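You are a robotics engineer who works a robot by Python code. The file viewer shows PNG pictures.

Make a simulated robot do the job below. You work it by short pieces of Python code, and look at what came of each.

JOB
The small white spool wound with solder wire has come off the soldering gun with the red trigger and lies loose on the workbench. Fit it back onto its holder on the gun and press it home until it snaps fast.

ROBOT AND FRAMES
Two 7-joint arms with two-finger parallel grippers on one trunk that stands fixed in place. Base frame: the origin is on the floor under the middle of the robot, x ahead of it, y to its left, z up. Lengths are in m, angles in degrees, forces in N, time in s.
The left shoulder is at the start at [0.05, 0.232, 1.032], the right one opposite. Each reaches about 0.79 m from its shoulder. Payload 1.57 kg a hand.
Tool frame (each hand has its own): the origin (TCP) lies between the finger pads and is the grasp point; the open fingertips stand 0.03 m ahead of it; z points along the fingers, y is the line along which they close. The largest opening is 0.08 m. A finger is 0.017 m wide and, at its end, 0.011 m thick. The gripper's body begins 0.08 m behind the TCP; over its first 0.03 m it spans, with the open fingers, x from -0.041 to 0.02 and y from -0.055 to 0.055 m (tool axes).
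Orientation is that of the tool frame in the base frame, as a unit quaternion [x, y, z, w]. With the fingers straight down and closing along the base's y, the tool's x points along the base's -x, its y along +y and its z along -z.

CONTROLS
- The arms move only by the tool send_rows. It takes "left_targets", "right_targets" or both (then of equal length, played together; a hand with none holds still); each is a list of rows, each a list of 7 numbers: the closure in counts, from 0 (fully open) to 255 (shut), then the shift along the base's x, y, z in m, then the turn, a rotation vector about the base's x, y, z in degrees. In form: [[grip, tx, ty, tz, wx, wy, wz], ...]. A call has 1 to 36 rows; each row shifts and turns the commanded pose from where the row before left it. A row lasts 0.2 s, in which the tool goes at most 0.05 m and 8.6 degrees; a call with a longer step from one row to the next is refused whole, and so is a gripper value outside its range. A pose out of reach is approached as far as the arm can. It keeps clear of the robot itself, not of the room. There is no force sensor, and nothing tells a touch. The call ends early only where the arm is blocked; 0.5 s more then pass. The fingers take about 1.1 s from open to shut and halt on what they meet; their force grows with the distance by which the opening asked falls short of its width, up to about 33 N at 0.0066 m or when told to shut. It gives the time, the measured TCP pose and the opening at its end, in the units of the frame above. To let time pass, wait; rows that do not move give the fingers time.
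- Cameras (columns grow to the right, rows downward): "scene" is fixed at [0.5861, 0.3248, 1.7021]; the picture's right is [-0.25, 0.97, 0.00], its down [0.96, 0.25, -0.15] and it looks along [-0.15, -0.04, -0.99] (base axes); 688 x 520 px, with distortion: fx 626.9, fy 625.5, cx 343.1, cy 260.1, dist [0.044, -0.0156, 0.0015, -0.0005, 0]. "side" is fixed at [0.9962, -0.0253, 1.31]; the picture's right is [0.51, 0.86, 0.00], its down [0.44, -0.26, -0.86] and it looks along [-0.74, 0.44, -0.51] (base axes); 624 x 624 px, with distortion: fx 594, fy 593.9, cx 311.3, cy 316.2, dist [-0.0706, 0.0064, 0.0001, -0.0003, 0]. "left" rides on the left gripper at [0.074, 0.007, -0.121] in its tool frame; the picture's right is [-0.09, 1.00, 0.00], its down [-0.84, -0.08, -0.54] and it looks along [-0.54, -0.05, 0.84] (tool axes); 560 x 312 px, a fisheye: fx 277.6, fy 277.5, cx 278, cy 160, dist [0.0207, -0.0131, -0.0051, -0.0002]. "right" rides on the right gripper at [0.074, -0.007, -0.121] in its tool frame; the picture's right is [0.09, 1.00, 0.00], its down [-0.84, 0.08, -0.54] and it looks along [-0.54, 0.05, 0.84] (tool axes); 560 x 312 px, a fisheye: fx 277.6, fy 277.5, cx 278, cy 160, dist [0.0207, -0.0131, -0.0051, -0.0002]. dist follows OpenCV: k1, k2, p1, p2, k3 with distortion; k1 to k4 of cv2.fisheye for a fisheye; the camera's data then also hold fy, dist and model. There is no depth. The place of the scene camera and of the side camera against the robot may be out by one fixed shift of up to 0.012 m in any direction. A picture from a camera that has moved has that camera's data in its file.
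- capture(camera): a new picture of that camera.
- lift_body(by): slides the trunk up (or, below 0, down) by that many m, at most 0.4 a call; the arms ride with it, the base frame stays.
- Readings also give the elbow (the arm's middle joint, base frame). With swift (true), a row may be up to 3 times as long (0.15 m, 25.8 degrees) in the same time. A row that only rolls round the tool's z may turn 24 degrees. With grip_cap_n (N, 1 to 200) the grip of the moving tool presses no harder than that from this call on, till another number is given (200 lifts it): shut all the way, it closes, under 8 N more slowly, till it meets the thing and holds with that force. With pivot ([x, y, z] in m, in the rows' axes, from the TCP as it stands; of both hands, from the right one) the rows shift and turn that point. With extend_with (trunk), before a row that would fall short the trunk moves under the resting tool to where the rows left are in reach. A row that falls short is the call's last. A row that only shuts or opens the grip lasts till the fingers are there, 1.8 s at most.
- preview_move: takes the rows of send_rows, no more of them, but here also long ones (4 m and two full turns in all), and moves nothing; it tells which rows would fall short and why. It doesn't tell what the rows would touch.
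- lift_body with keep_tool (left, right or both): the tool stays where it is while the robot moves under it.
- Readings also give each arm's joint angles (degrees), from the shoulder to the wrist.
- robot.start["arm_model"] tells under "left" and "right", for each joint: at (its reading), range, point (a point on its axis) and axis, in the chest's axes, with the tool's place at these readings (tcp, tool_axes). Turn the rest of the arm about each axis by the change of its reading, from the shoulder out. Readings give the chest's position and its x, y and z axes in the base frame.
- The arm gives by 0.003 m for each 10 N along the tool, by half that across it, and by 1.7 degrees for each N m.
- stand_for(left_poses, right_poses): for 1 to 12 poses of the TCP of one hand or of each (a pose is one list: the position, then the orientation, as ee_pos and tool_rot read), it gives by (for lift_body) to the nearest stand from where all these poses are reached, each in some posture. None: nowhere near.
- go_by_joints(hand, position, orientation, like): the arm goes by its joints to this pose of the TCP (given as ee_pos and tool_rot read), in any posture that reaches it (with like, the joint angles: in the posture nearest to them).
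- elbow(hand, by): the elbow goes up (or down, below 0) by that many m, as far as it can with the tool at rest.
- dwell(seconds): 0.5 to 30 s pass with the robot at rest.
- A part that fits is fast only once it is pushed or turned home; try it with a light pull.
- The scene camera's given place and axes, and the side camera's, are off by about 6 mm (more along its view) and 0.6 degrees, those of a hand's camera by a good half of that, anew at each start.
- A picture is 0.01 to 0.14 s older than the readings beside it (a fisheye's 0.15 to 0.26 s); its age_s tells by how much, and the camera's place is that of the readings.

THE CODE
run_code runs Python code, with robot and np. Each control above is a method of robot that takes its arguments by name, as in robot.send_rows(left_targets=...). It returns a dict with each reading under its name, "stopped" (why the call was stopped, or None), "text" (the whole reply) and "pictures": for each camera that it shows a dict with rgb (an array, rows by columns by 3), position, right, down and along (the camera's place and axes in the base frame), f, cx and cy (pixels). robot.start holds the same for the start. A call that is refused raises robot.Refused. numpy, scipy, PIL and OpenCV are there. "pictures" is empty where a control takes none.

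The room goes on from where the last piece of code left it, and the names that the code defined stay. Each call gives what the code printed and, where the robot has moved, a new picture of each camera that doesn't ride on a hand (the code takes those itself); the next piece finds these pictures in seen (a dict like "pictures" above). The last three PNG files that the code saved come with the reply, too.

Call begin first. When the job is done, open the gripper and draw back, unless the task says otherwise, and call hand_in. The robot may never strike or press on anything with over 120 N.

Request:
begin()

```text
The code runs in /workdir/runs/start0.
t: 0.0
left_ee_pos: [0.3294, 0.3919, 1.0573]
left_tool_rot: [0.0, 1.0, -0.002, 0.0]
left_gripper_width: 0.08
left_joint angles: [0.6, 122.5, 21.5, 100.9, 127.0, -102.2, 21.2]
left_elbow: [0.0666, 0.4799, 1.1954]
right_ee_pos: [0.4089, 0.0449, 1.0555]
right_tool_rot: [0.001, 1.0, 0.0, 0.0]
right_gripper_width: 0.0801
right_joint angles: [114.6, -1.9, -76.4, 65.2, -71.7, 110.9, -106.5]
right_elbow: [0.3139, -0.2049, 1.1578]
trunk travel left (down, up): [-0.2, 0.243]
chest position: [-0.0003, 0.0005, 1.0319]
chest axes: [[1.0, 0.0, 0.0], [0.0, 1.0, 0.0], [0.0, 0.0, 1.0]]
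at 0 s; pictures: scene, side
```

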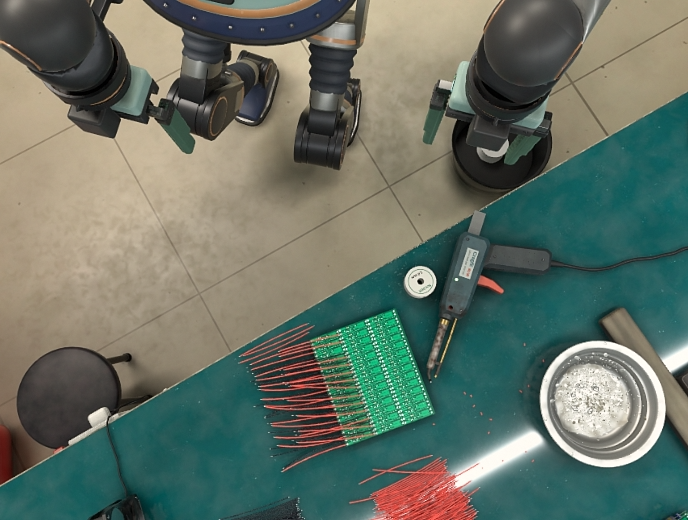

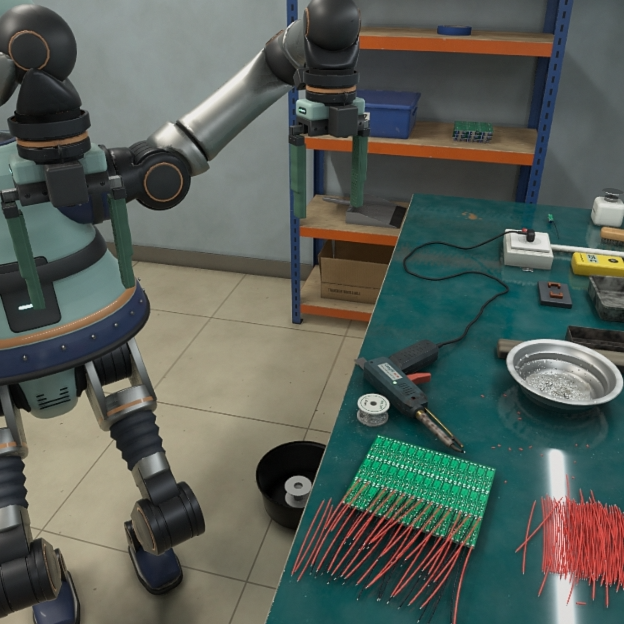

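```python
import cv2, numpy as np
from PIL import Image
S=robot.start
print(S.keys())
for k,v in S['pictures'].items():
    print(k,{a:b for a,b in v.items() if a!='rgb'})
def crop(p,box,name,z=5):
    im=Image.fromarray(p['rgb']).crop(box)
    im=im.resize((im.width*z,im.height*z),Image.BICUBIC); im.save(name)
crop(S['pictures']['scene'],(390,195,570,390),'a.png')
crop(S['pictures']['side'],(335,325,485,465),'b.png',6)
r=robot.capture(camera='left')
print(r['text'])
p=r['pictures']['left'];print({a:b for a,b in p.items() if a!='rgb'})
crop(p,(0,0,560,312),'c.png',2)
print(S['arm_model'])
```

```text
dict_keys(['stopped', 'text', 't', 'left_ee_pos', 'left_tool_rot', 'left_gripper_width', 'left_joint angles', 'left_elbow', 'right_ee_pos', 'right_tool_rot', 'right_gripper_width', 'right_joint angles', 'right_elbow', 'trunk travel left (down, up)', 'chest position', 'chest axes', 'pictures', 'arm_model'])
scene {'position': array([0.5861, 0.3248, 1.7021]), 'right': array([-0.2536,  0.9673,  0.    ]), 'down': array([ 0.9563,  0.2507, -0.1503]), 'along': array([-0.1454, -0.0381, -0.9886]), 'f': 626.9, 'cx': 343.1, 'cy': 260.1, 'fy': 625.5, 'dist': array([ 0.044 , -0.0156,  0.0015, -0.0005,  0.    ]), 'model': 'radial', 'age_s': 0.054}
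right {'position': array([0.3329, 0.0384, 1.1775]), 'right': array([-9.290e-02,  9.956e-01,  3.000e-04]), 'down': array([0.8368, 0.0778, 0.5419]), 'along': array([ 0.5395,  0.0506, -0.8405]), 'f': 277.6, 'cx': 278.0, 'cy': 160.0, 'fy': 277.5, 'dist': array([ 0.0207, -0.0131, -0.0051, -0.0002]), 'model': 'fisheye', 'age_s': 0.219}
left {'position': array([0.2557, 0.3974, 1.179 ]), 'right': array([ 9.250e-02,  9.957e-01, -6.000e-04]), 'down': array([ 0.8374, -0.0774,  0.5411]), 'along': array([ 0.5388, -0.0505, -0.841 ]), 'f': 277.6, 'cx': 278.0, 'cy': 160.0, 'fy': 277.5, 'dist': array([ 0.0207, -0.0131, -0.0051, -0.0002]), 'model': 'fisheye', 'age_s': 0.213}
side {'position': array([ 0.9962, -0.0253,  1.31  ]), 'right': array([0.5079, 0.8614, 0.    ]), 'down': array([ 0.4371, -0.2577, -0.8617]), 'along': array([-0.7423,  0.4377, -0.5074]), 'f': 594.0, 'cx': 311.3, 'cy': 316.2, 'fy': 593.9, 'dist': array([-0.0706,  0.0064,  0.0001, -0.0003,  0.    ]), 'model': 'radial', 'age_s': 0.062}
taken
{'position': array([0.2557, 0.3974, 1.179 ]), 'right': array([ 9.250e-02,  9.957e-01, -6.000e-04]), 'down': array([ 0.8374, -0.0774,  0.5411]), 'along': array([ 0.5388, -0.0505, -0.841 ]), 'f': 277.6, 'cx': 278.0, 'cy': 160.0, 'fy': 277.5, 'dist': array([ 0.0207, -0.0131, -0.0051, -0.0002]), 'model': 'fisheye', 'age_s': 0.213}
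{'left': {'at': [0.59, 122.46, 21.54, 100.93, 127.01, -102.23, 21.18], 'range': [[-66.0, 170.0], [-23.0, 147.0], [-147.0, 147.0], [2.0, 144.0], [-164.0, 164.0], [-115.0, 115.0], [-172.0, 172.0]], 'point': [[0.05, 0.1677, 0.0], [0.05, 0.2321, 0.0], [0.0495, 0.3066, 0.0474], [0.0669, 0.4766, 0.1644], [0.1534, 0.4602, 0.1955], [0.33, 0.3917, 0.2366], [0.33, 0.3917, 0.1816]], 'axis': [[0.0, -1.0, 0.0], [0.9999, 0.0, 0.0104], [0.0056, -0.8438, -0.5367], [0.3753, 0.4992, -0.781], [-0.9111, 0.3535, -0.2119], [-0.3619, -0.9322, 0.0009], [0.0002, 0.0009, 1.0]], 'slides': [False, False, False, False, False, False, False], 'tcp': [0.3299, 0.3915, 0.0266], 'tool_axes': [[-1.0, 0.0008, 0.0002], [0.0008, 1.0, -0.0009], [-0.0002, -0.0009, -1.0]]}, 'right': {'at': [114.63, -1.93, -76.38, 65.18, -71.65, 110.88, -106.5], 'range': [[-66.0, 170.0], [-23.0, 147.0], [-147.0, 147.0], [2.0, 144.0], [-164.0, 164.0], [-115.0, 115.0], [-172.0, 172.0]], 'point': [[0.05, -0.1677, 0.0], [0.05, -0.2321, 0.0], [0.1303, -0.2291, 0.0368], [0.315, -0.2027, 0.1267], [0.3568, -0.1286, 0.1651], [0.4082, 0.045, 0.2342], [0.4082, 0.045, 0.1792]], 'axis': [[0.0, -1.0, 0.0], [0.4167, 0.0, -0.909], [0.9085, 0.0337, 0.4165], [-0.3978, -0.2354, 0.8868], [0.2653, 0.8957, 0.3568], [-0.9589, 0.2839, 0.0002], [-0.0001, 0.0004, -1.0]], 'slides': [False, False, False, False, False, False, False], 'tcp': [0.4082, 0.0451, 0.0242], 'tool_axes': [[-1.0, -0.0001, 0.0001], [-0.0001, 1.0, 0.0004], [-0.0001, 0.0004, -1.0]]}}
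at 0 s; pictures: a.png, b.png, c.png
```

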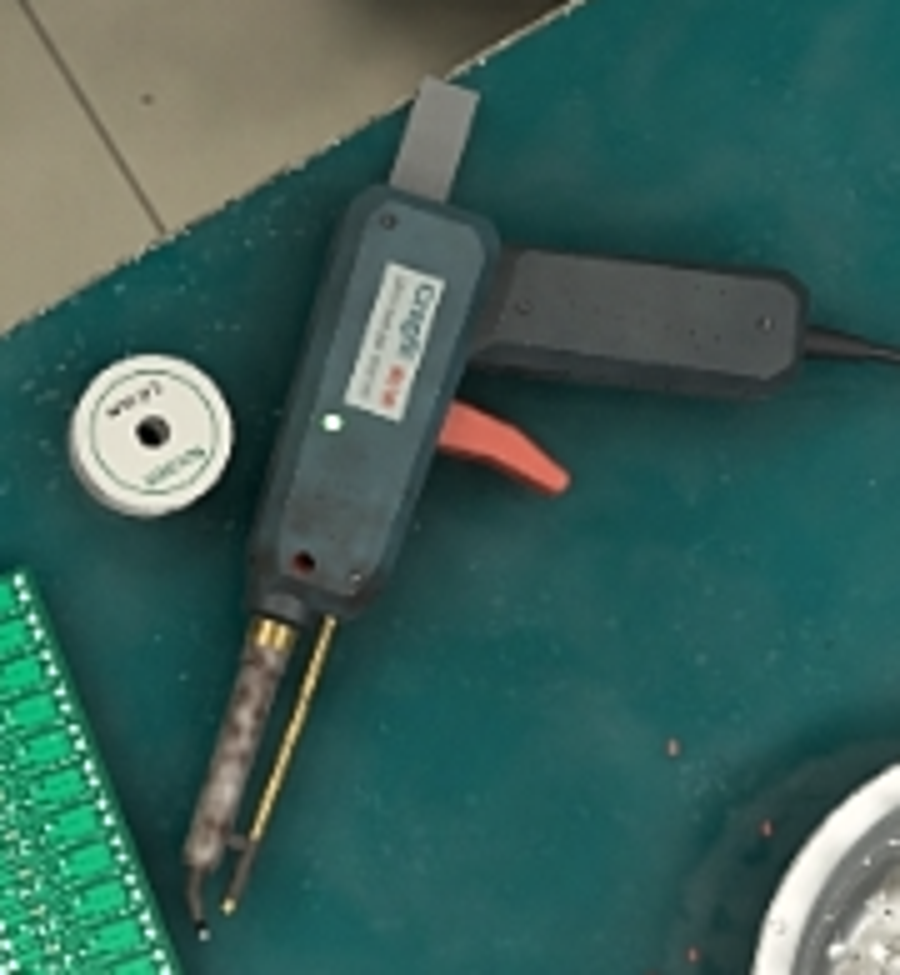

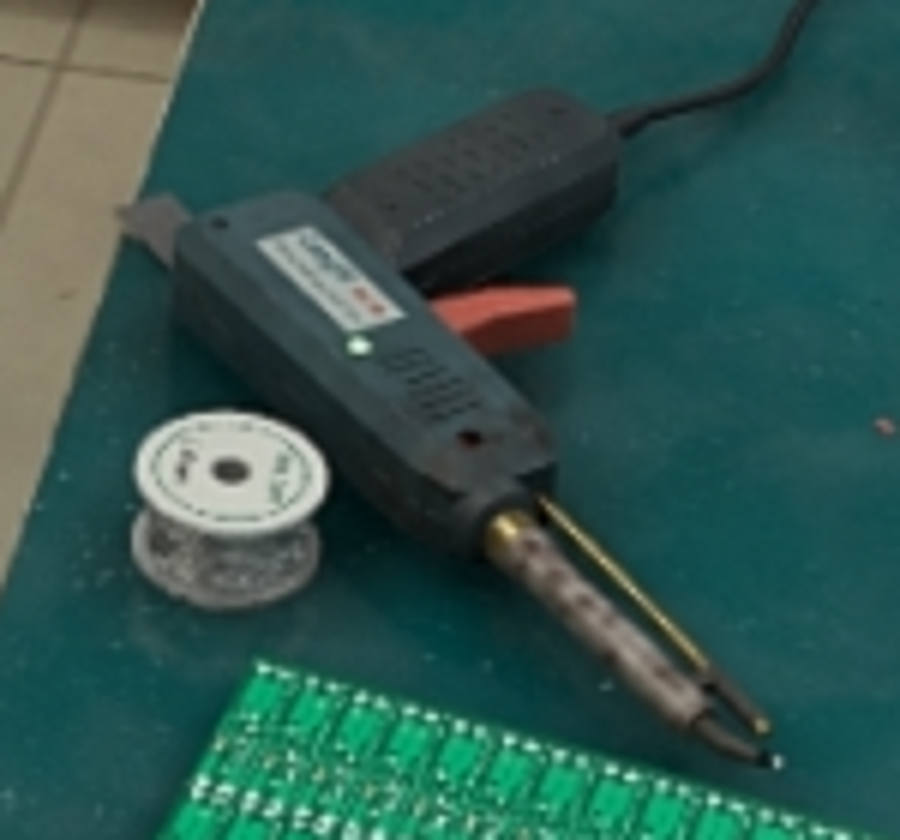

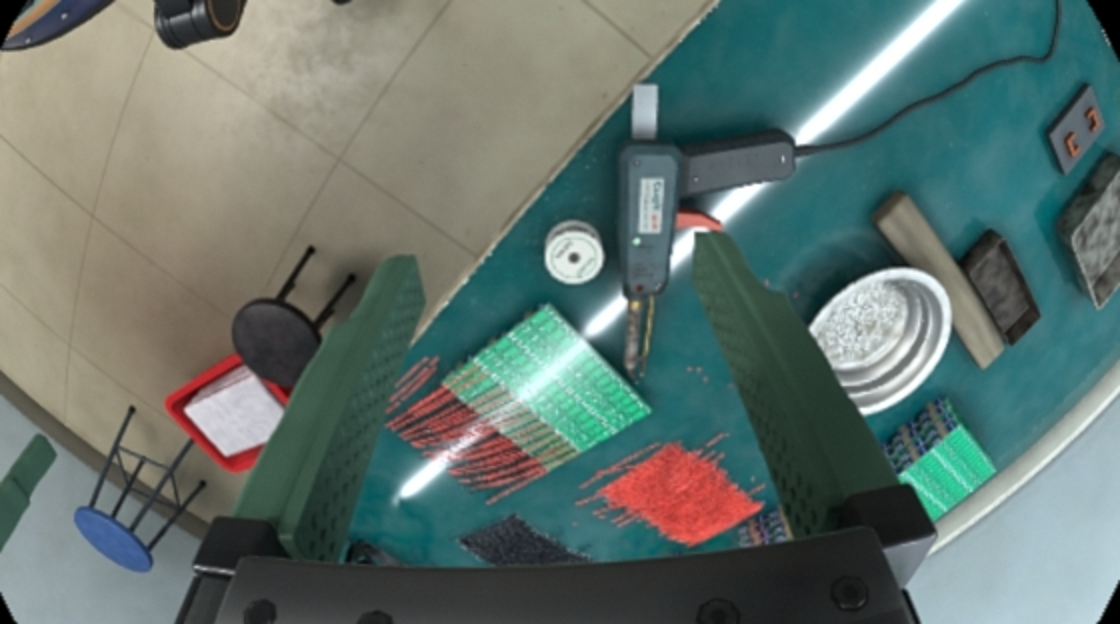

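```python
from scipy.spatial.transform import Rotation as Rot
np.set_printoptions(precision=4,suppress=True)
def K(p): return np.array([[p['f'],0,p['cx']],[0,p['fy'],p['cy']],[0,0,1.]])
def Rc(p): return np.array([p['right'],p['down'],p['along']]).T
def ray(p,uv):
    pt=np.array(uv,float).reshape(1,1,2)
    if p['model']=='fisheye': n=cv2.fisheye.undistortPoints(pt,K(p),np.array(p['dist'],float))
    else: n=cv2.undistortPoints(pt,K(p),np.array(p['dist'],float))
    d=Rc(p)@np.array([n[0,0,0],n[0,0,1],1.]); return np.array(p['position']),d/np.linalg.norm(d)
def proj(p,X):
    X=np.atleast_2d(np.array(X,float)); c=(X-p['position'])@Rc(p)
    if p['model']=='fisheye': uv,_=cv2.fisheye.projectPoints(c.reshape(-1,1,3),np.zeros(3),np.zeros(3),K(p),np.array(p['dist'],float))
    else: uv,_=cv2.projectPoints(c.reshape(-1,1,3),np.zeros(3),np.zeros(3),K(p),np.array(p['dist'],float))
    return uv.reshape(-1,2)
def tri(obs):
    A=np.zeros((3,3));b=np.zeros(3)
    for p,uv in obs:
        o,d=ray(p,uv);M=np.eye(3)-np.outer(d,d);A+=M;b+=M@o
    X=np.linalg.solve(A,b)
    return X,[np.round(proj(p,X)[0]-uv,1) for p,uv in obs]
def onz(p,uv,z):
    o,d=ray(p,uv);return o+d*(z-o[2])/d[2]
sc=S['pictures']['scene'];sd=S['pictures']['side'];L0=p
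def a(u,v): return (390+u/5-.4,195+v/5-.4)
def b(u,v): return (335+u/6-.42,325+v/6-.42)
def c(u,v): return (u/2-.25,v/2-.25)
for n,A_,B_,C_ in [('hole',a(153,431),b(229,470),c(574,258)),('led',a(332,422),b(358,346),c(637,241)),('tip',a(204,934),b(776,762),None),('brk',a(425,75),b(120,208),c(634,85)),('pcb',a(22,570),b(258,660),c(548,305))]:
    print(n,tri([(sc,A_),(sd,B_)]))
    if C_: print('   ',tri([(sc,A_),(sd,B_),(L0,C_)]))
```

```text
hole (array([0.4458, 0.4082, 0.7511]), [array([-0.9, -1.3]), array([1.6, 0.2])])
    (array([0.4551, 0.3993, 0.7671]), [array([-6.9,  1.9]), array([ 1., -3.]), array([ 3.8, -2.8])])
led (array([0.4307, 0.459 , 0.7603]), [array([-0.9, -1.3]), array([1.6, 0.1])])
    (array([0.4401, 0.4499, 0.7751]), [array([-6.6,  2. ]), array([ 1.3, -2.7]), array([ 3.3, -3. ])])
tip (array([0.5884, 0.4593, 0.7441]), [array([-0.9, -1.4]), array([1.8, 0.1])])
brk (array([0.3103, 0.4673, 0.7287]), [array([-0.6, -0.8]), array([0.9, 0.1])])
    (array([0.3212, 0.4579, 0.7424]), [array([-6.3,  2.3]), array([ 0.3, -1.8]), array([ 4.4, -2.7])])
pcb (array([0.4964, 0.3807, 0.7403]), [array([-0.8, -1.1]), array([1.5, 0.1])])
    (array([0.5045, 0.3725, 0.7566]), [array([-6.5,  1.9]), array([ 0.8, -3.3]), array([ 3.4, -2.6])])
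at 0 s; pictures: none, as the robot has not moved
```

```python
state={'r':S}
grip={'left':0,'right':0}
def pose(h='left'):
    r=state['r'];return np.array(r[h+'_ee_pos']),Rot.from_quat(r[h+'_tool_rot'])
RD=Rot.from_quat([0,1,0,0])
def plan(h,pos=None,rot=None,step=0.03,astep=6,g=None):
    p0,r0=pose(h)
    dp=np.zeros(3) if pos is None else np.array(pos)-p0
    dr=np.zeros(3) if rot is None else (rot*r0.inv()).as_rotvec(degrees=True)
    n=int(max(1,np.ceil(np.linalg.norm(dp)/step),np.ceil(np.linalg.norm(dr)/astep)))
    g=grip[h] if g is None else g
    return [[g,*map(float,dp/n),*map(float,dr/n)] for i in range(n)]
def send(h,rows,**kw):
    for i in range(0,len(rows),36):
        r=robot.send_rows(**{h+'_targets':rows[i:i+36]},**kw);state['r']=r
        if r['stopped']: print('STOPPED',r['stopped']);break
    grip[h]=rows[-1][0]
    print(h,np.array(r[h+'_ee_pos']),np.array(r[h+'_tool_rot']),r[h+'_gripper_width'],r[h+'_joint angles'],'t',r['t'])
    return r
def move(h,pos=None,rot=None,step=0.03,astep=6,**kw):
    return send(h,plan(h,pos,rot,step,astep),**kw)
def prev(h,pos=None,rot=None):
    print(robot.preview_move(**{h+'_targets':plan(h,pos,rot,0.05,8)[:36]})['text'])
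pics={}
def cap(name,cam='left',z=2,box=None):
    r=robot.capture(camera=cam);p=r['pictures'][cam];pics[name]=p
    H,W=p['rgb'].shape[:2]
    crop(p,box or (0,0,W,H),name+'.png',z);return p
pics['L0']=L0
prev('left',[0.33,0.45,0.9],RD)
move('left',[0.33,0.45,0.9],RD)
robot.dwell(seconds=0.5)
cap('L1',z=3)
```

```text
every row is in reach
left [0.3313 0.4483 0.9013] [ 0.001  1.    -0.002  0.   ] 0.08 [14.2, 102.1, -7.2, 110.4, 103.6, -92.6, 18.4] t 1.7
at 2 s; pictures: scene, side, L1.png
```

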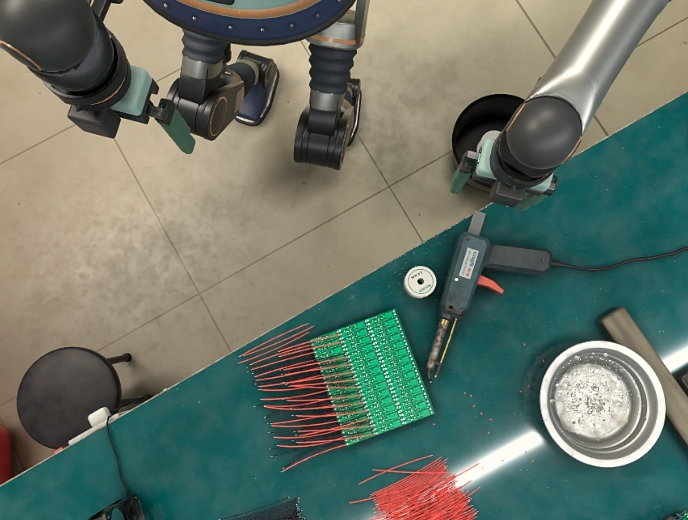

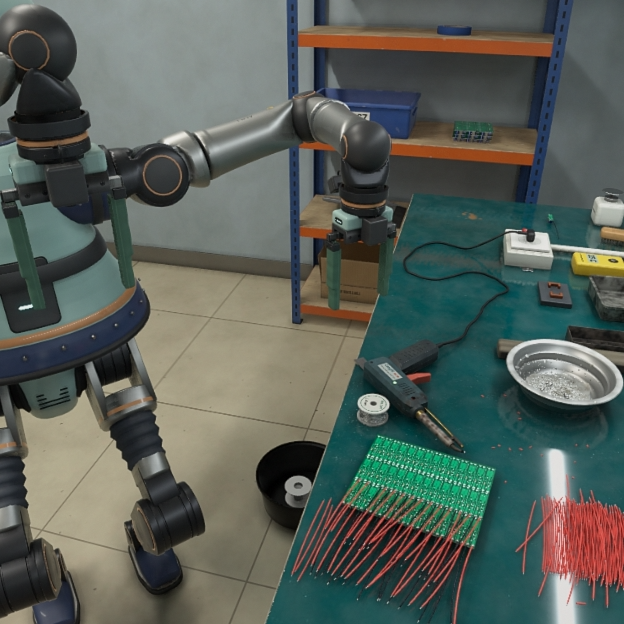

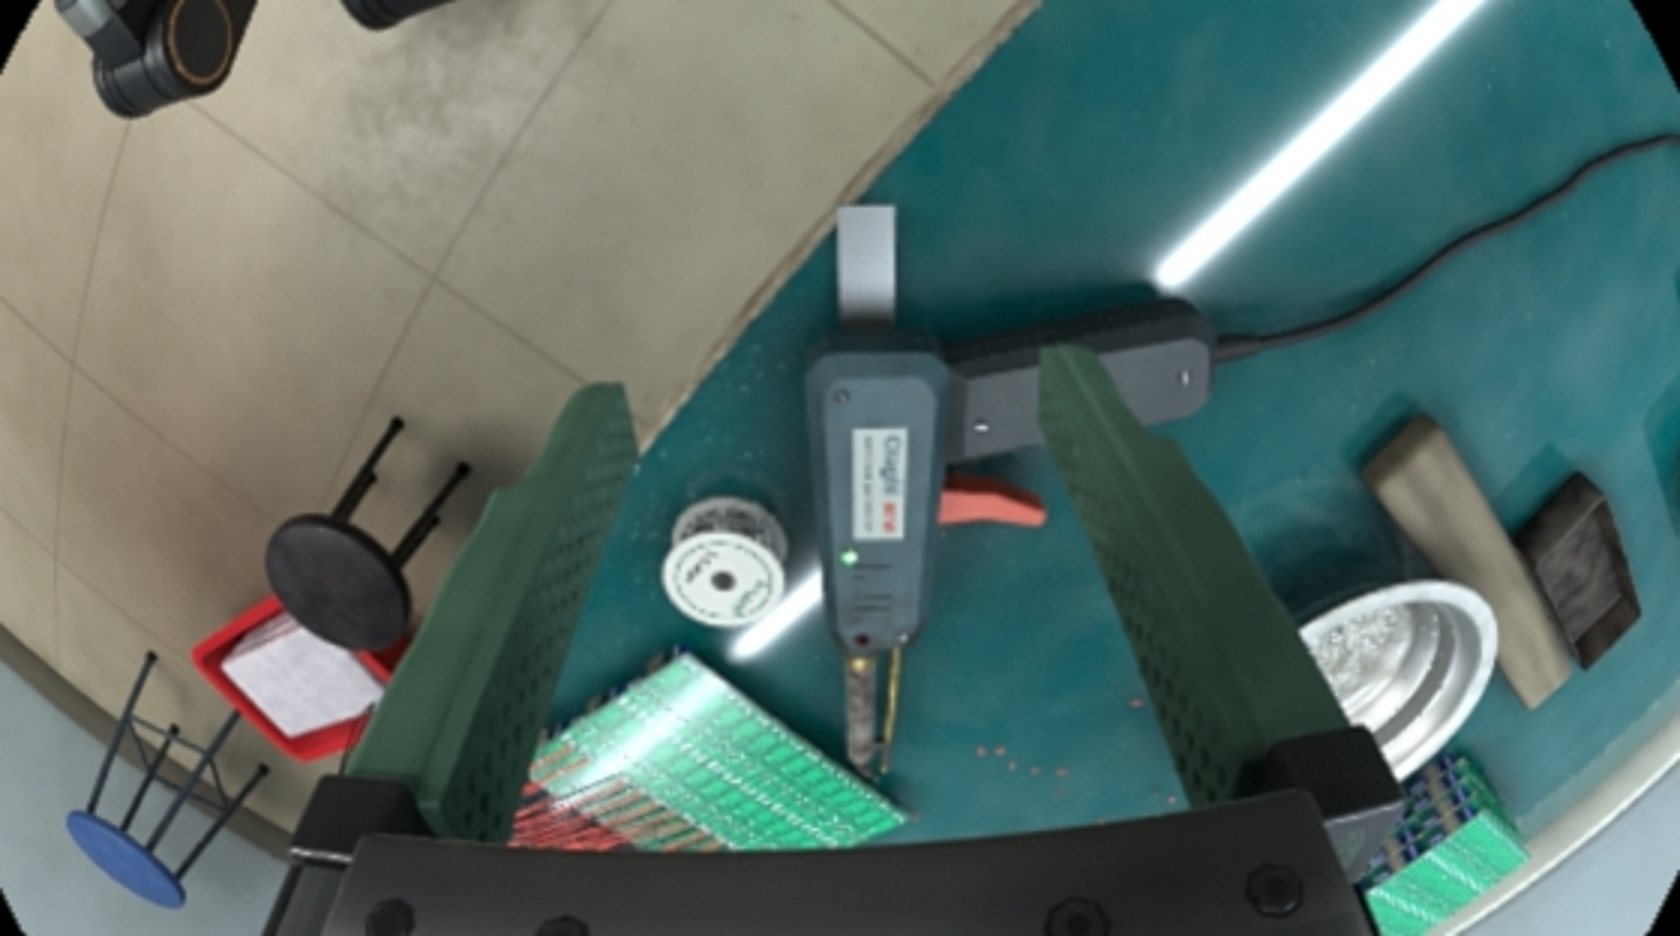

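```python
def d3(u,v,z=3): return ((u+.5)/z-.5,(v+.5)/z-.5)
L1=pics['L1']
for n,A_,B_ in [('hole',c(574,258),d3(722,581)),('led',c(637,241),d3(849,557)),('brkL',c(634,85),d3(838,207)),('brkR',c(657,85),d3(895,206)),('pcb',c(548,305),d3(686,652)),('screw',c(637,163),d3(841,397)),('red',c(633,287),d3(861,639))]:
    print(n,tri([(L0,A_),(L1,B_)]))
for uv in [(2,483),(230,353),(420,243),(686,91)]: print(onz(sc,uv,0.73))
for uv in [d3(640,465),d3(835,222),d3(1040,5)]: print(onz(L1,uv,0.74))
crop(L1,(240,50,340,150),'a.png',9)
crop(seen['side'],(345,345,395,395),'b.png',16)
```

```text
hole (array([0.4532, 0.3926, 0.7799]), [array([-0.2, -0.1]), array([0.3, 0.2])])
led (array([0.4373, 0.4422, 0.7909]), [array([-0.3, -0.1]), array([0.4, 0.2])])
brkL (array([0.3225, 0.4488, 0.7577]), [array([-0.2, -0.2]), array([0.3, 0.4])])
brkR (array([0.3243, 0.467 , 0.7542]), [array([0., 0.]), array([0., 0.])])
pcb (array([0.5031, 0.3662, 0.7661]), [array([-0.3, -0.2]), array([0.4, 0.3])])
screw (array([0.3757, 0.4447, 0.7879]), [array([-0.1, -0.1]), array([0.2, 0.2])])
red (array([0.4837, 0.441 , 0.7827]), [array([1.1, 0.5]), array([-1.4, -0.6])])
[ 0.8893 -0.1119  0.73  ]
[0.6262 0.1565 0.73  ]
[0.386  0.3975 0.73  ]
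[0.0344 0.7528 0.73  ]
[0.4225 0.3588 0.74  ]
[0.3318 0.4467 0.74  ]
[0.2609 0.52   0.74  ]
at 2 s; pictures: a.png, b.png
```

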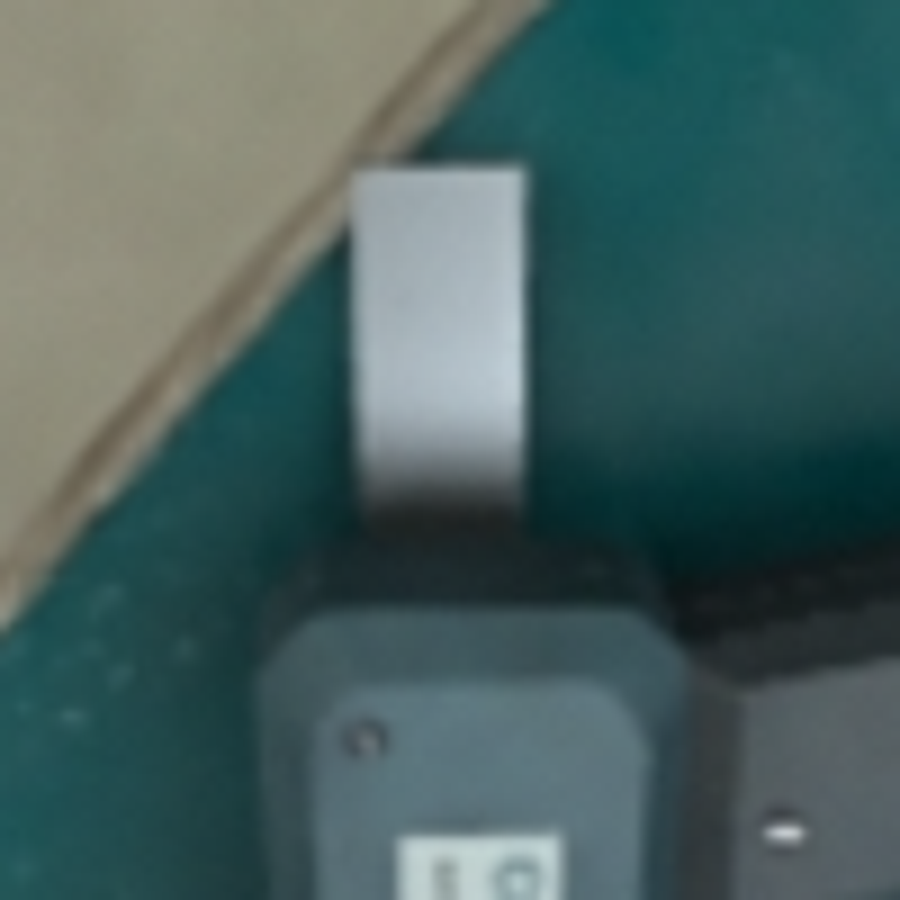

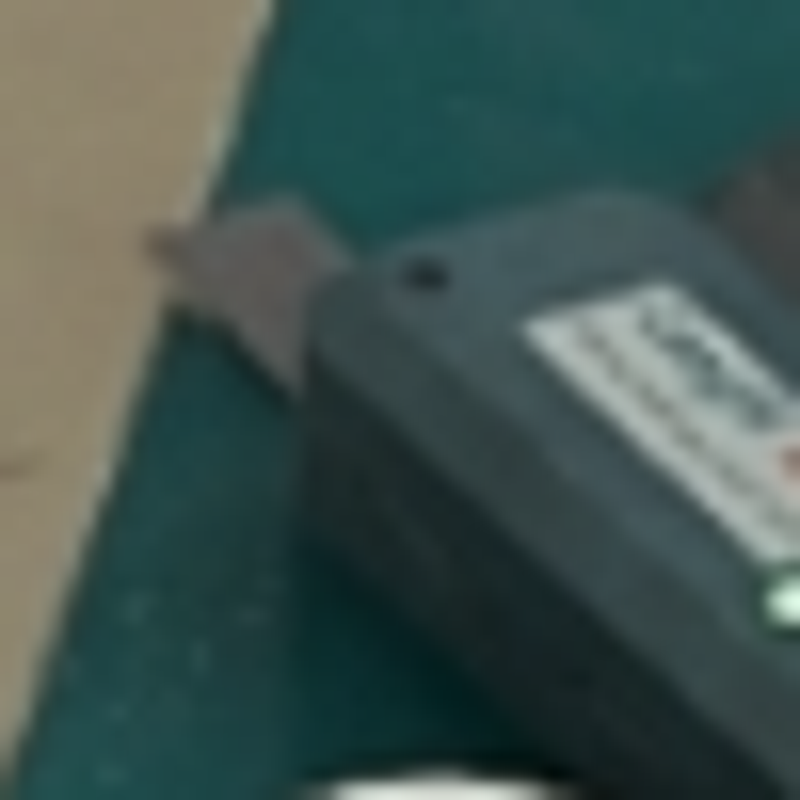

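```python
move('left',[0.37,0.36,0.87],Rot.from_euler('x',20,degrees=True)*RD)
robot.dwell(seconds=0.5)
cap('L2',z=3)
move('left',[0.37,0.52,0.87],Rot.from_euler('x',-20,degrees=True)*RD)
robot.dwell(seconds=0.5)
cap('L3',z=3)
```

```text
left [0.3699 0.3614 0.8705] [0.    0.984 0.177 0.   ] 0.08 [-31.1, 132.2, 22.6, 119.5, 100.8, -75.6, 48.2] t 3.5
left [0.3683 0.5202 0.8688] [ 0.001  0.984 -0.176  0.   ] 0.08 [-23.2, 101.7, 15.6, 75.3, 122.4, -89.3, -12.4] t 5.9
at 6 s; pictures: scene, side, L2.png, L3.png
```

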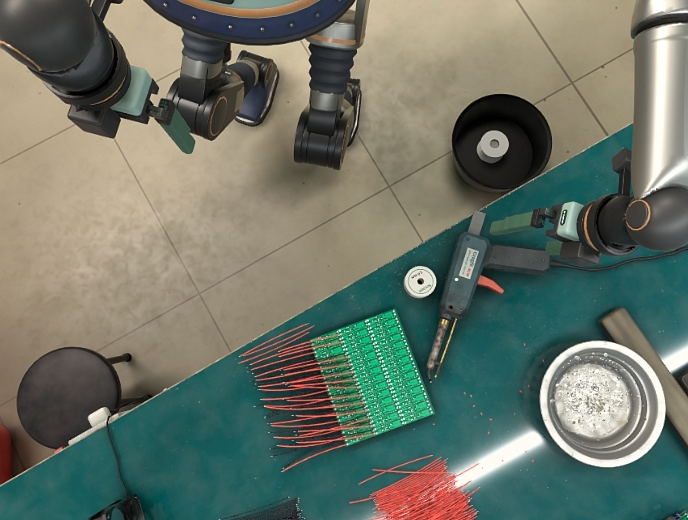

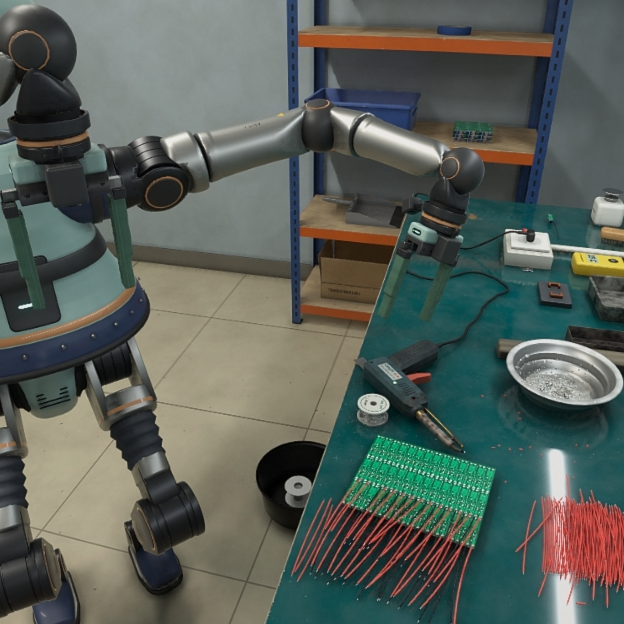

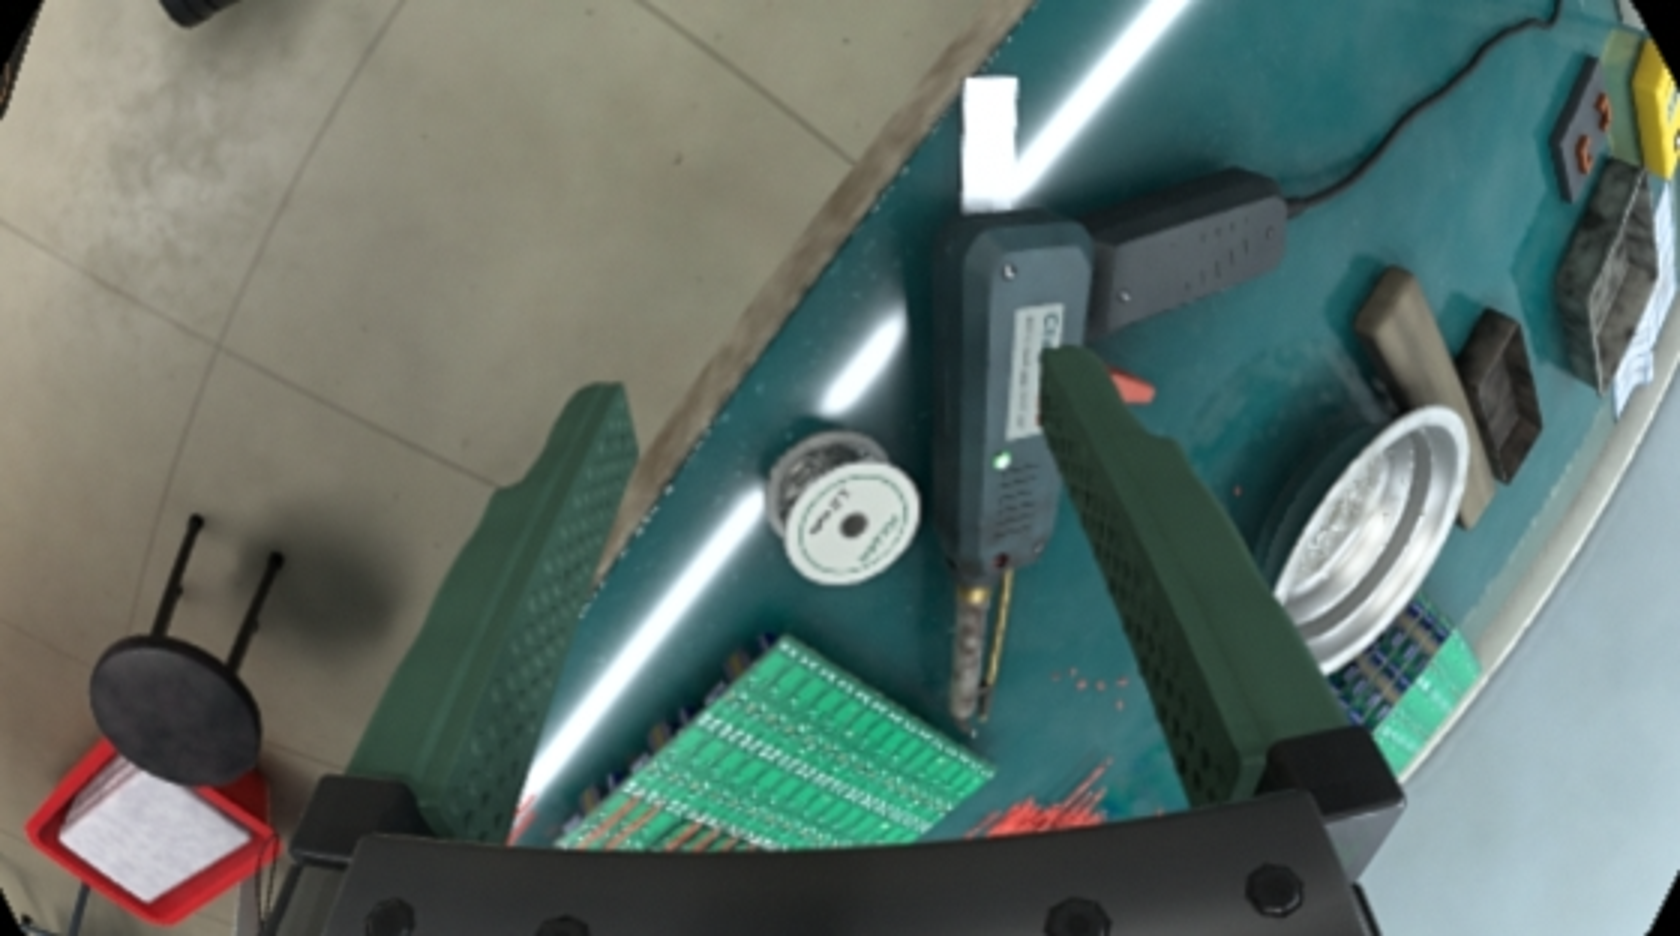

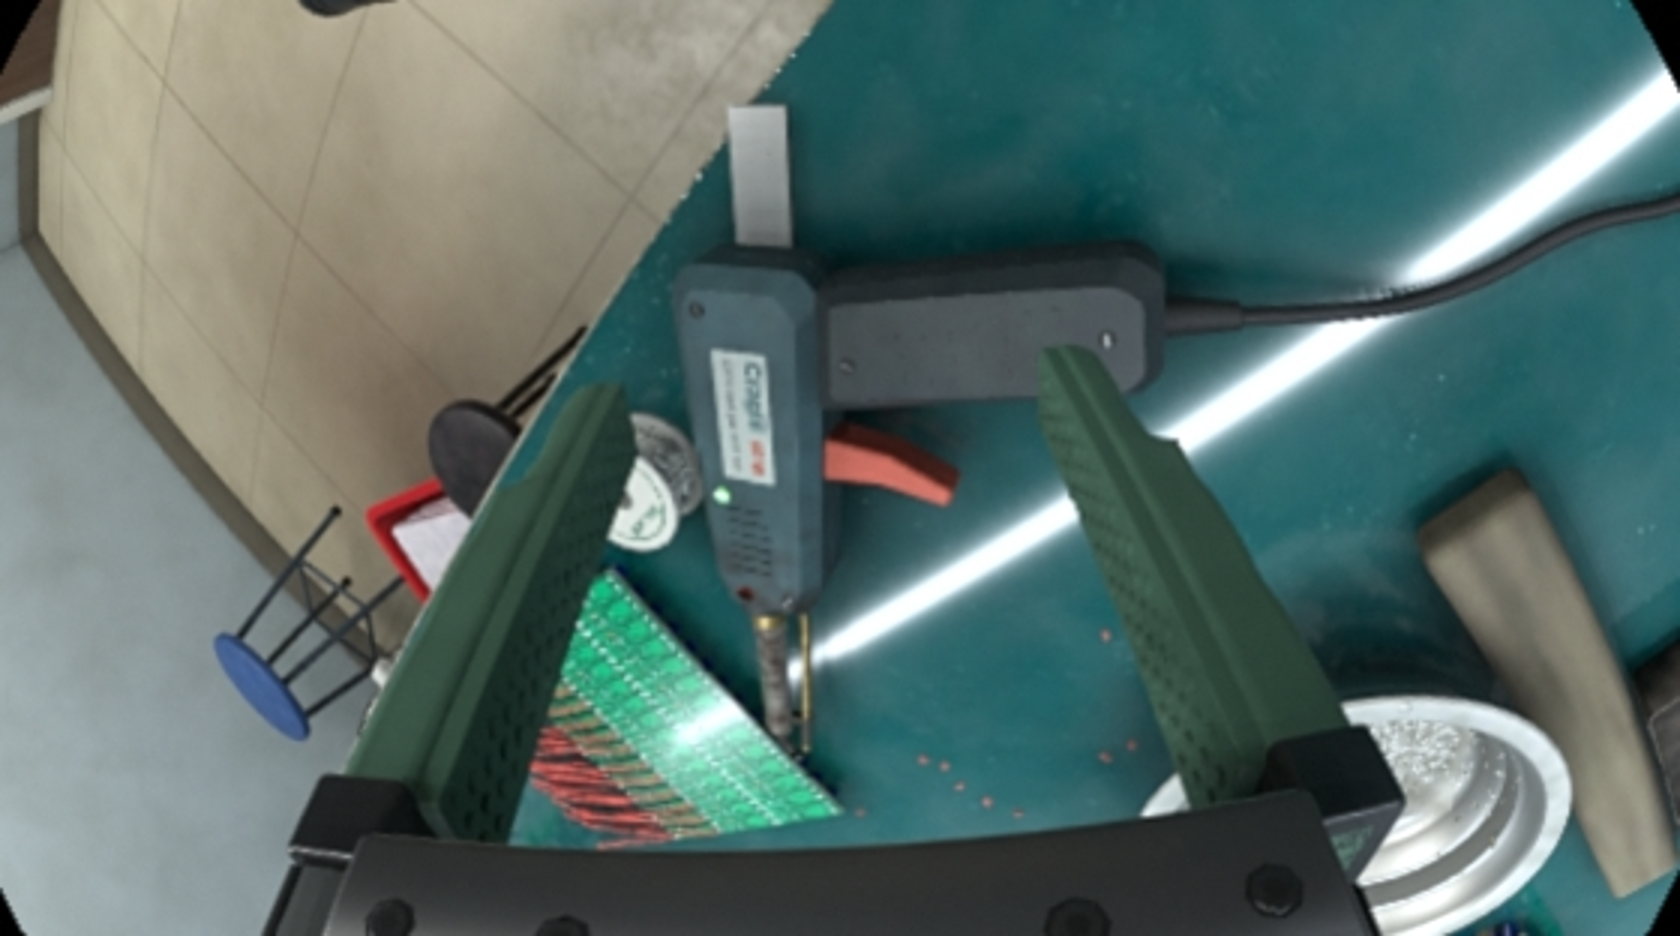

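```python
L2=pics['L2'];L3=pics['L3']
obs={
'hole':[(L0,c(574,258)),(L1,d3(722,581)),(L2,d3(853,525))],
'led':[(L0,c(637,241)),(L1,d3(849,557)),(L2,d3(1002,461)),(L3,d3(722,495))],
'brkL':[(L0,c(634,85)),(L1,d3(838,207)),(L2,d3(965,78)),(L3,d3(728,107))],
'brkR':[(L0,c(657,85)),(L1,d3(895,206)),(L2,d3(1017,77)),(L3,d3(785,105))],
'pcb':[(L0,c(548,305)),(L1,d3(686,652)),(L2,d3(785,634)),(L3,d3(611,567))],
'screw':[(L1,d3(841,397)),(L2,d3(1009,271)),(L3,d3(696,310))],
'red':[(L1,d3(861,639)),(L2,d3(1002,560)),(L3,d3(745,594))],
'hs1':[(L1,d3(981,427)),(L2,d3(1125,296)),(L3,d3(848,365))],
'hs2':[(L1,d3(1185,378)),(L2,d3(1271,233)),(L3,d3(1107,340))],
'crumb':[(L1,d3(1136,703)),(L3,d3(1105,635))],
'crumb2':[(L1,d3(1062,772)),(L3,d3(1018,814)),(L2,d3(1120,705))],
}
for k,v in obs.items(): print(k,*tri(v))
def ortho(p,x0,x1,y0,y1,z,res=0.0002):
    xs=np.arange(x0,x1,res);ys=np.arange(y0,y1,res)
    X,Y=np.meshgrid(xs,ys,indexing='ij')
    uv=proj(p,np.c_[X.ravel(),Y.ravel(),np.full(X.size,z)]).reshape(*X.shape,2).astype(np.float32)
    return cv2.remap(p['rgb'],uv[...,0],uv[...,1],cv2.INTER_CUBIC)
Image.fromarray(np.hstack([ortho(q,0.305,0.405,0.42,0.50,0.756) for q in (L1,L2,L3)])).save('a.png')
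```

```text
hole [0.4548 0.3921 0.7772] [array([-0.4,  0. ]), array([ 0.4, -0.2]), array([0.4, 0.1])]
led [0.4411 0.4426 0.7844] [array([-0.4,  0.4]), array([ 1. , -0.7]), array([ 0. , -0.2]), array([-0.5,  0.4])]
brkL [0.3228 0.4492 0.7537] [array([-0.2, -0.4]), array([ 0.8, -0.3]), array([-0.2, -0.3]), array([-0.3,  1.4])]
brkR [0.3238 0.4675 0.7537] [array([ 0.3, -0.4]), array([ 0.5, -0.6]), array([-0.5, -0.2]), array([-0.6,  1.7])]
pcb [0.5042 0.3659 0.7637] [array([-0.4, -0.4]), array([ 0.6, -0.4]), array([-0. ,  0.2]), array([-0.1,  0.8])]
screw [0.377  0.445  0.7834] [array([ 0.7, -0.8]), array([-0.4, -0.2]), array([-0.6,  1.1])]
red [0.4837 0.4435 0.7839] [array([ 0.7, -0.1]), array([-0.3,  0.2]), array([-0.4, -0.1])]
hs1 [0.3929 0.4903 0.7822] [array([ 0.7, -0.7]), array([-0.5, -0.6]), array([-0.6,  1.5])]
hs2 [0.3799 0.5611 0.7811] [array([ 0.4, -0.8]), array([-0.2, -0.3]), array([-0.5,  1.5])]
crumb [0.4987 0.561  0.7904] [array([  5.4, -17.7]), array([-12. ,  19.9])]
crumb2 [0.6412 0.5436 0.7474] [array([-0.4,  2.4]), array([-0.2,  2. ]), array([-1.1, -4. ])]
at 6 s; pictures: a.png
```

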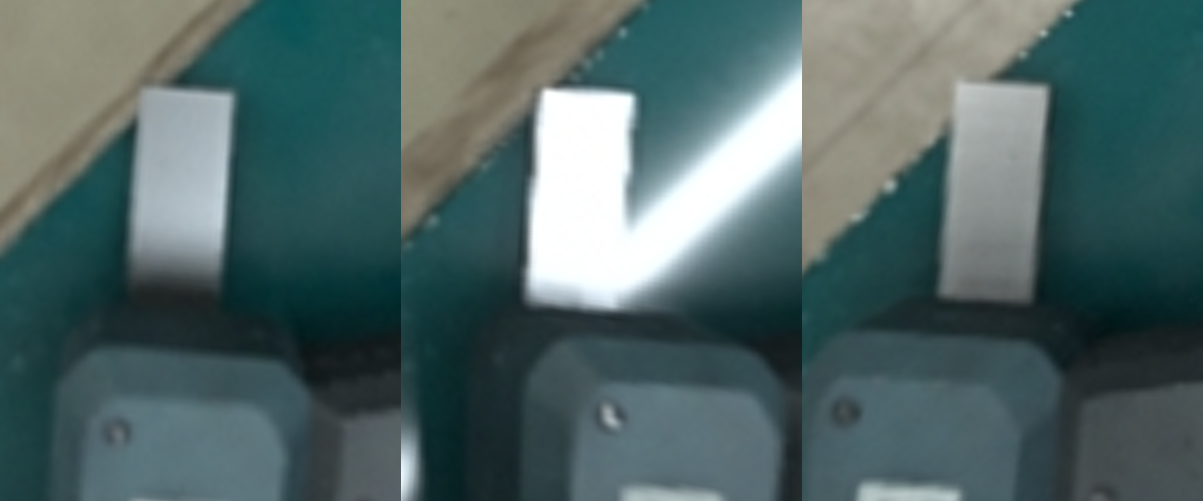

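```python
move('left',[0.42,0.45,0.90],RD)
move('left',[0.48,0.392,0.84],Rot.from_euler('y',12,degrees=True)*RD)
robot.dwell(seconds=0.5)
p=cap('L4',z=2)
u,v=proj(p,[0.4548,0.3921,0.7772])[0];print(u,v,p['position'])
crop(p,(int(u-50),int(v-50),int(u+50),int(v+50)),'a.png',9)
```

```text
left [0.4196 0.4498 0.8985] [-0.003  1.     0.005  0.   ] 0.08 [-28.4, 120.7, 18.9, 90.9, 116.5, -77.9, 11.0] t 7.6
left [0.4797 0.3936 0.844 ] [ 0.     0.994 -0.003 -0.106] 0.08 [-57.8, 140.0, 30.0, 68.4, 131.0, -80.3, 6.8] t 8.9
274.21946486035495 91.63837476559316 [0.4323 0.4015 0.9744]
at 9 s; pictures: scene, side, L4.png, a.png
```

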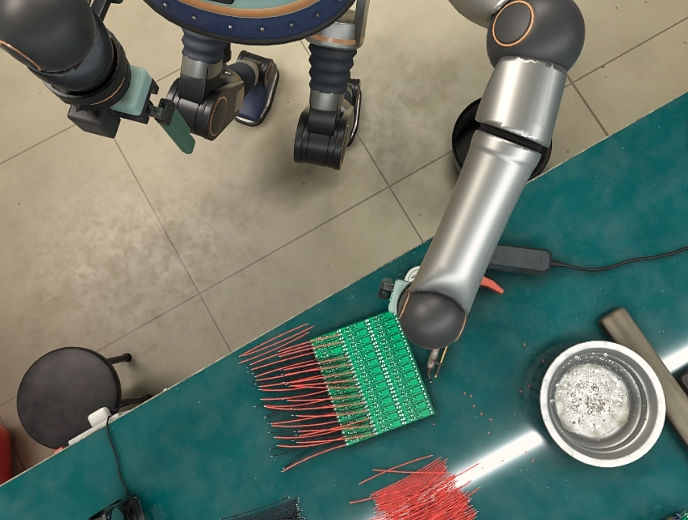

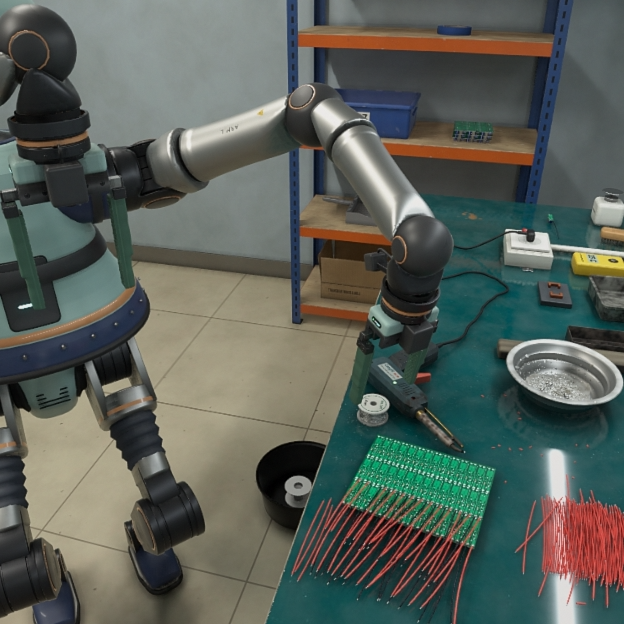

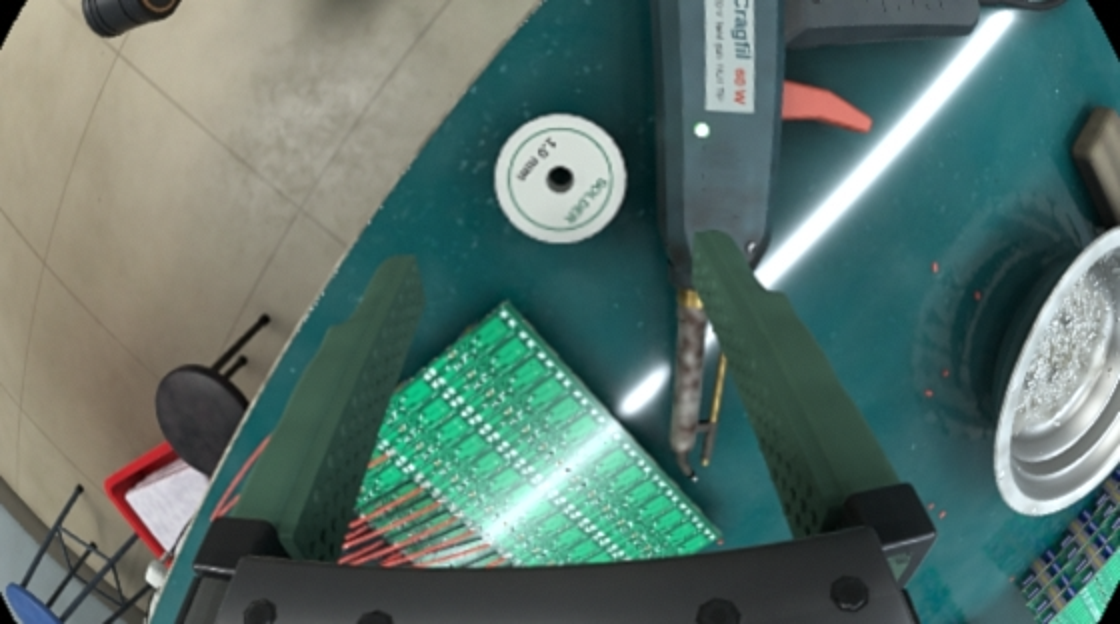

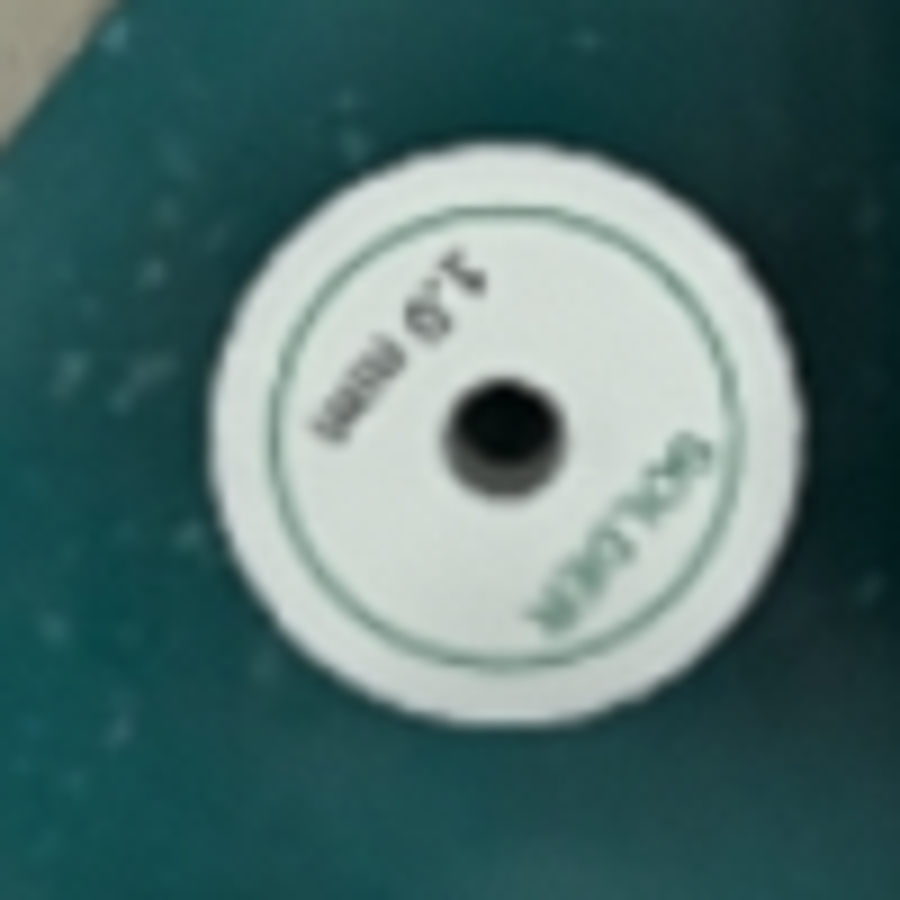

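```python
move('left',[0.42,0.45,0.93],RD)
def look_rot(yaw,pitch):  # fingers point along heading yaw, pitch deg from straight down; camera underneath
    return Rot.from_euler('z',yaw,degrees=True)*Rot.from_euler('y',-pitch,degrees=True)*RD
for yaw,pitch,pos in [(90,50,[0.33,0.34,0.83]),(75,50,[0.32,0.34,0.83]),(75,45,[0.32,0.34,0.81])]:
    R=look_rot(yaw,pitch);print(yaw,pitch,'cam',np.array(pos)+R.apply([0.074,-0.007,-0.121]),'wrist',np.array(pos)+R.apply([0,0,-0.21]))
    prev('right',pos,R)
    print(robot.stand_for(right_poses=[[*pos,*R.as_quat()]]))
```

```text
left [0.4238 0.4505 0.9243] [0.    1.    0.    0.005] 0.08 [-27.2, 121.1, 21.2, 88.7, 117.8, -81.4, 9.6] t 10.6
90 50 cam [0.337  0.1997 0.8511] wrist [0.33   0.1791 0.965 ]
right hand would fall short: row 13 (row 13: joint 2, 7 at its end (1 is at the shoulder); short by 0.009 m and 2.0 degrees; another posture of the arm reaches the last pose; with extend_with the robot looks for a place from which the rows are in reach)
{'stopped': None, 'text': 'by: 0.0', 'by': 0.0, 'pictures': {}}
75 50 cam [0.2905 0.2027 0.8511] wrist [0.2784 0.1846 0.965 ]
every row is in reach
{'stopped': None, 'text': 'by: 0.0', 'by': 0.0, 'pictures': {}}
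75 45 cam [0.2911 0.205  0.8432] wrist [0.2816 0.1966 0.9585]
right hand would fall short: row 11 (row 11: joint 2 at its end (1 is at the shoulder); short by 0.014 m and 2.0 degrees; no clear posture reaches the last pose from here; it does with the tool turned by [3.0, 10.0, 11.0] degrees about the base axes; with extend_with the robot looks for a place from which the rows are in reach)
{'stopped': None, 'text': 'by: None', 'by': None, 'pictures': {}}
at 11 s; pictures: scene, side
```

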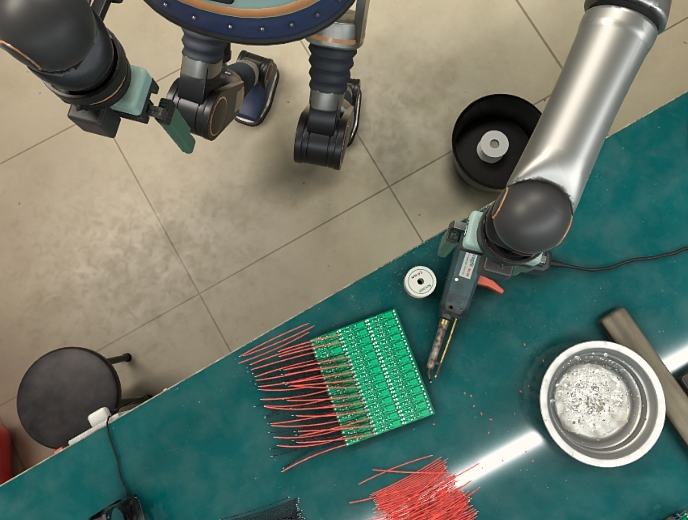

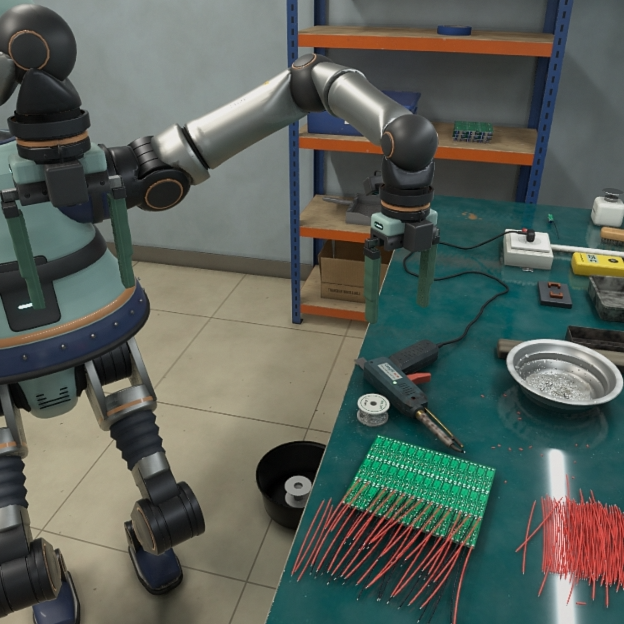

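```python
def settle(s=0.5):
    state['r']=robot.dwell(seconds=s);return state['r']
def show(h='left'):
    r=state['r'];p,R=pose(h);print(h,p,'rv vs down',(R*RD.inv()).as_rotvec(degrees=True).round(2),r[h+'_gripper_width'],r[h+'_joint angles'],'t',r['t'])
settle();show()
R=look_rot(72,58)
prev('right',[0.32,0.34,0.83],R)
move('right',[0.32,0.34,0.83],R)
settle();show('right')
p=cap('R1','right',z=3)
```

```text
left [0.4236 0.4505 0.9248] rv vs down [ 0.   -0.46  0.  ] 0.08 [-27.3, 121.2, 21.2, 88.5, 117.9, -81.6, 9.6] t 11.1
every row is in reach
right [0.321  0.3394 0.8288] [-0.516  0.706  0.284  0.394] 0.0801 [85.5, -22.0, -104.4, 81.4, -144.4, 35.0, -115.4] t 14.7
right [0.3211 0.3391 0.829 ] rv vs down [ 36.15 -50.02  65.55] 0.0801 [85.5, -22.0, -104.4, 81.5, -144.4, 35.1, -115.3] t 15.2
at 15 s; pictures: scene, side, R1.png
```

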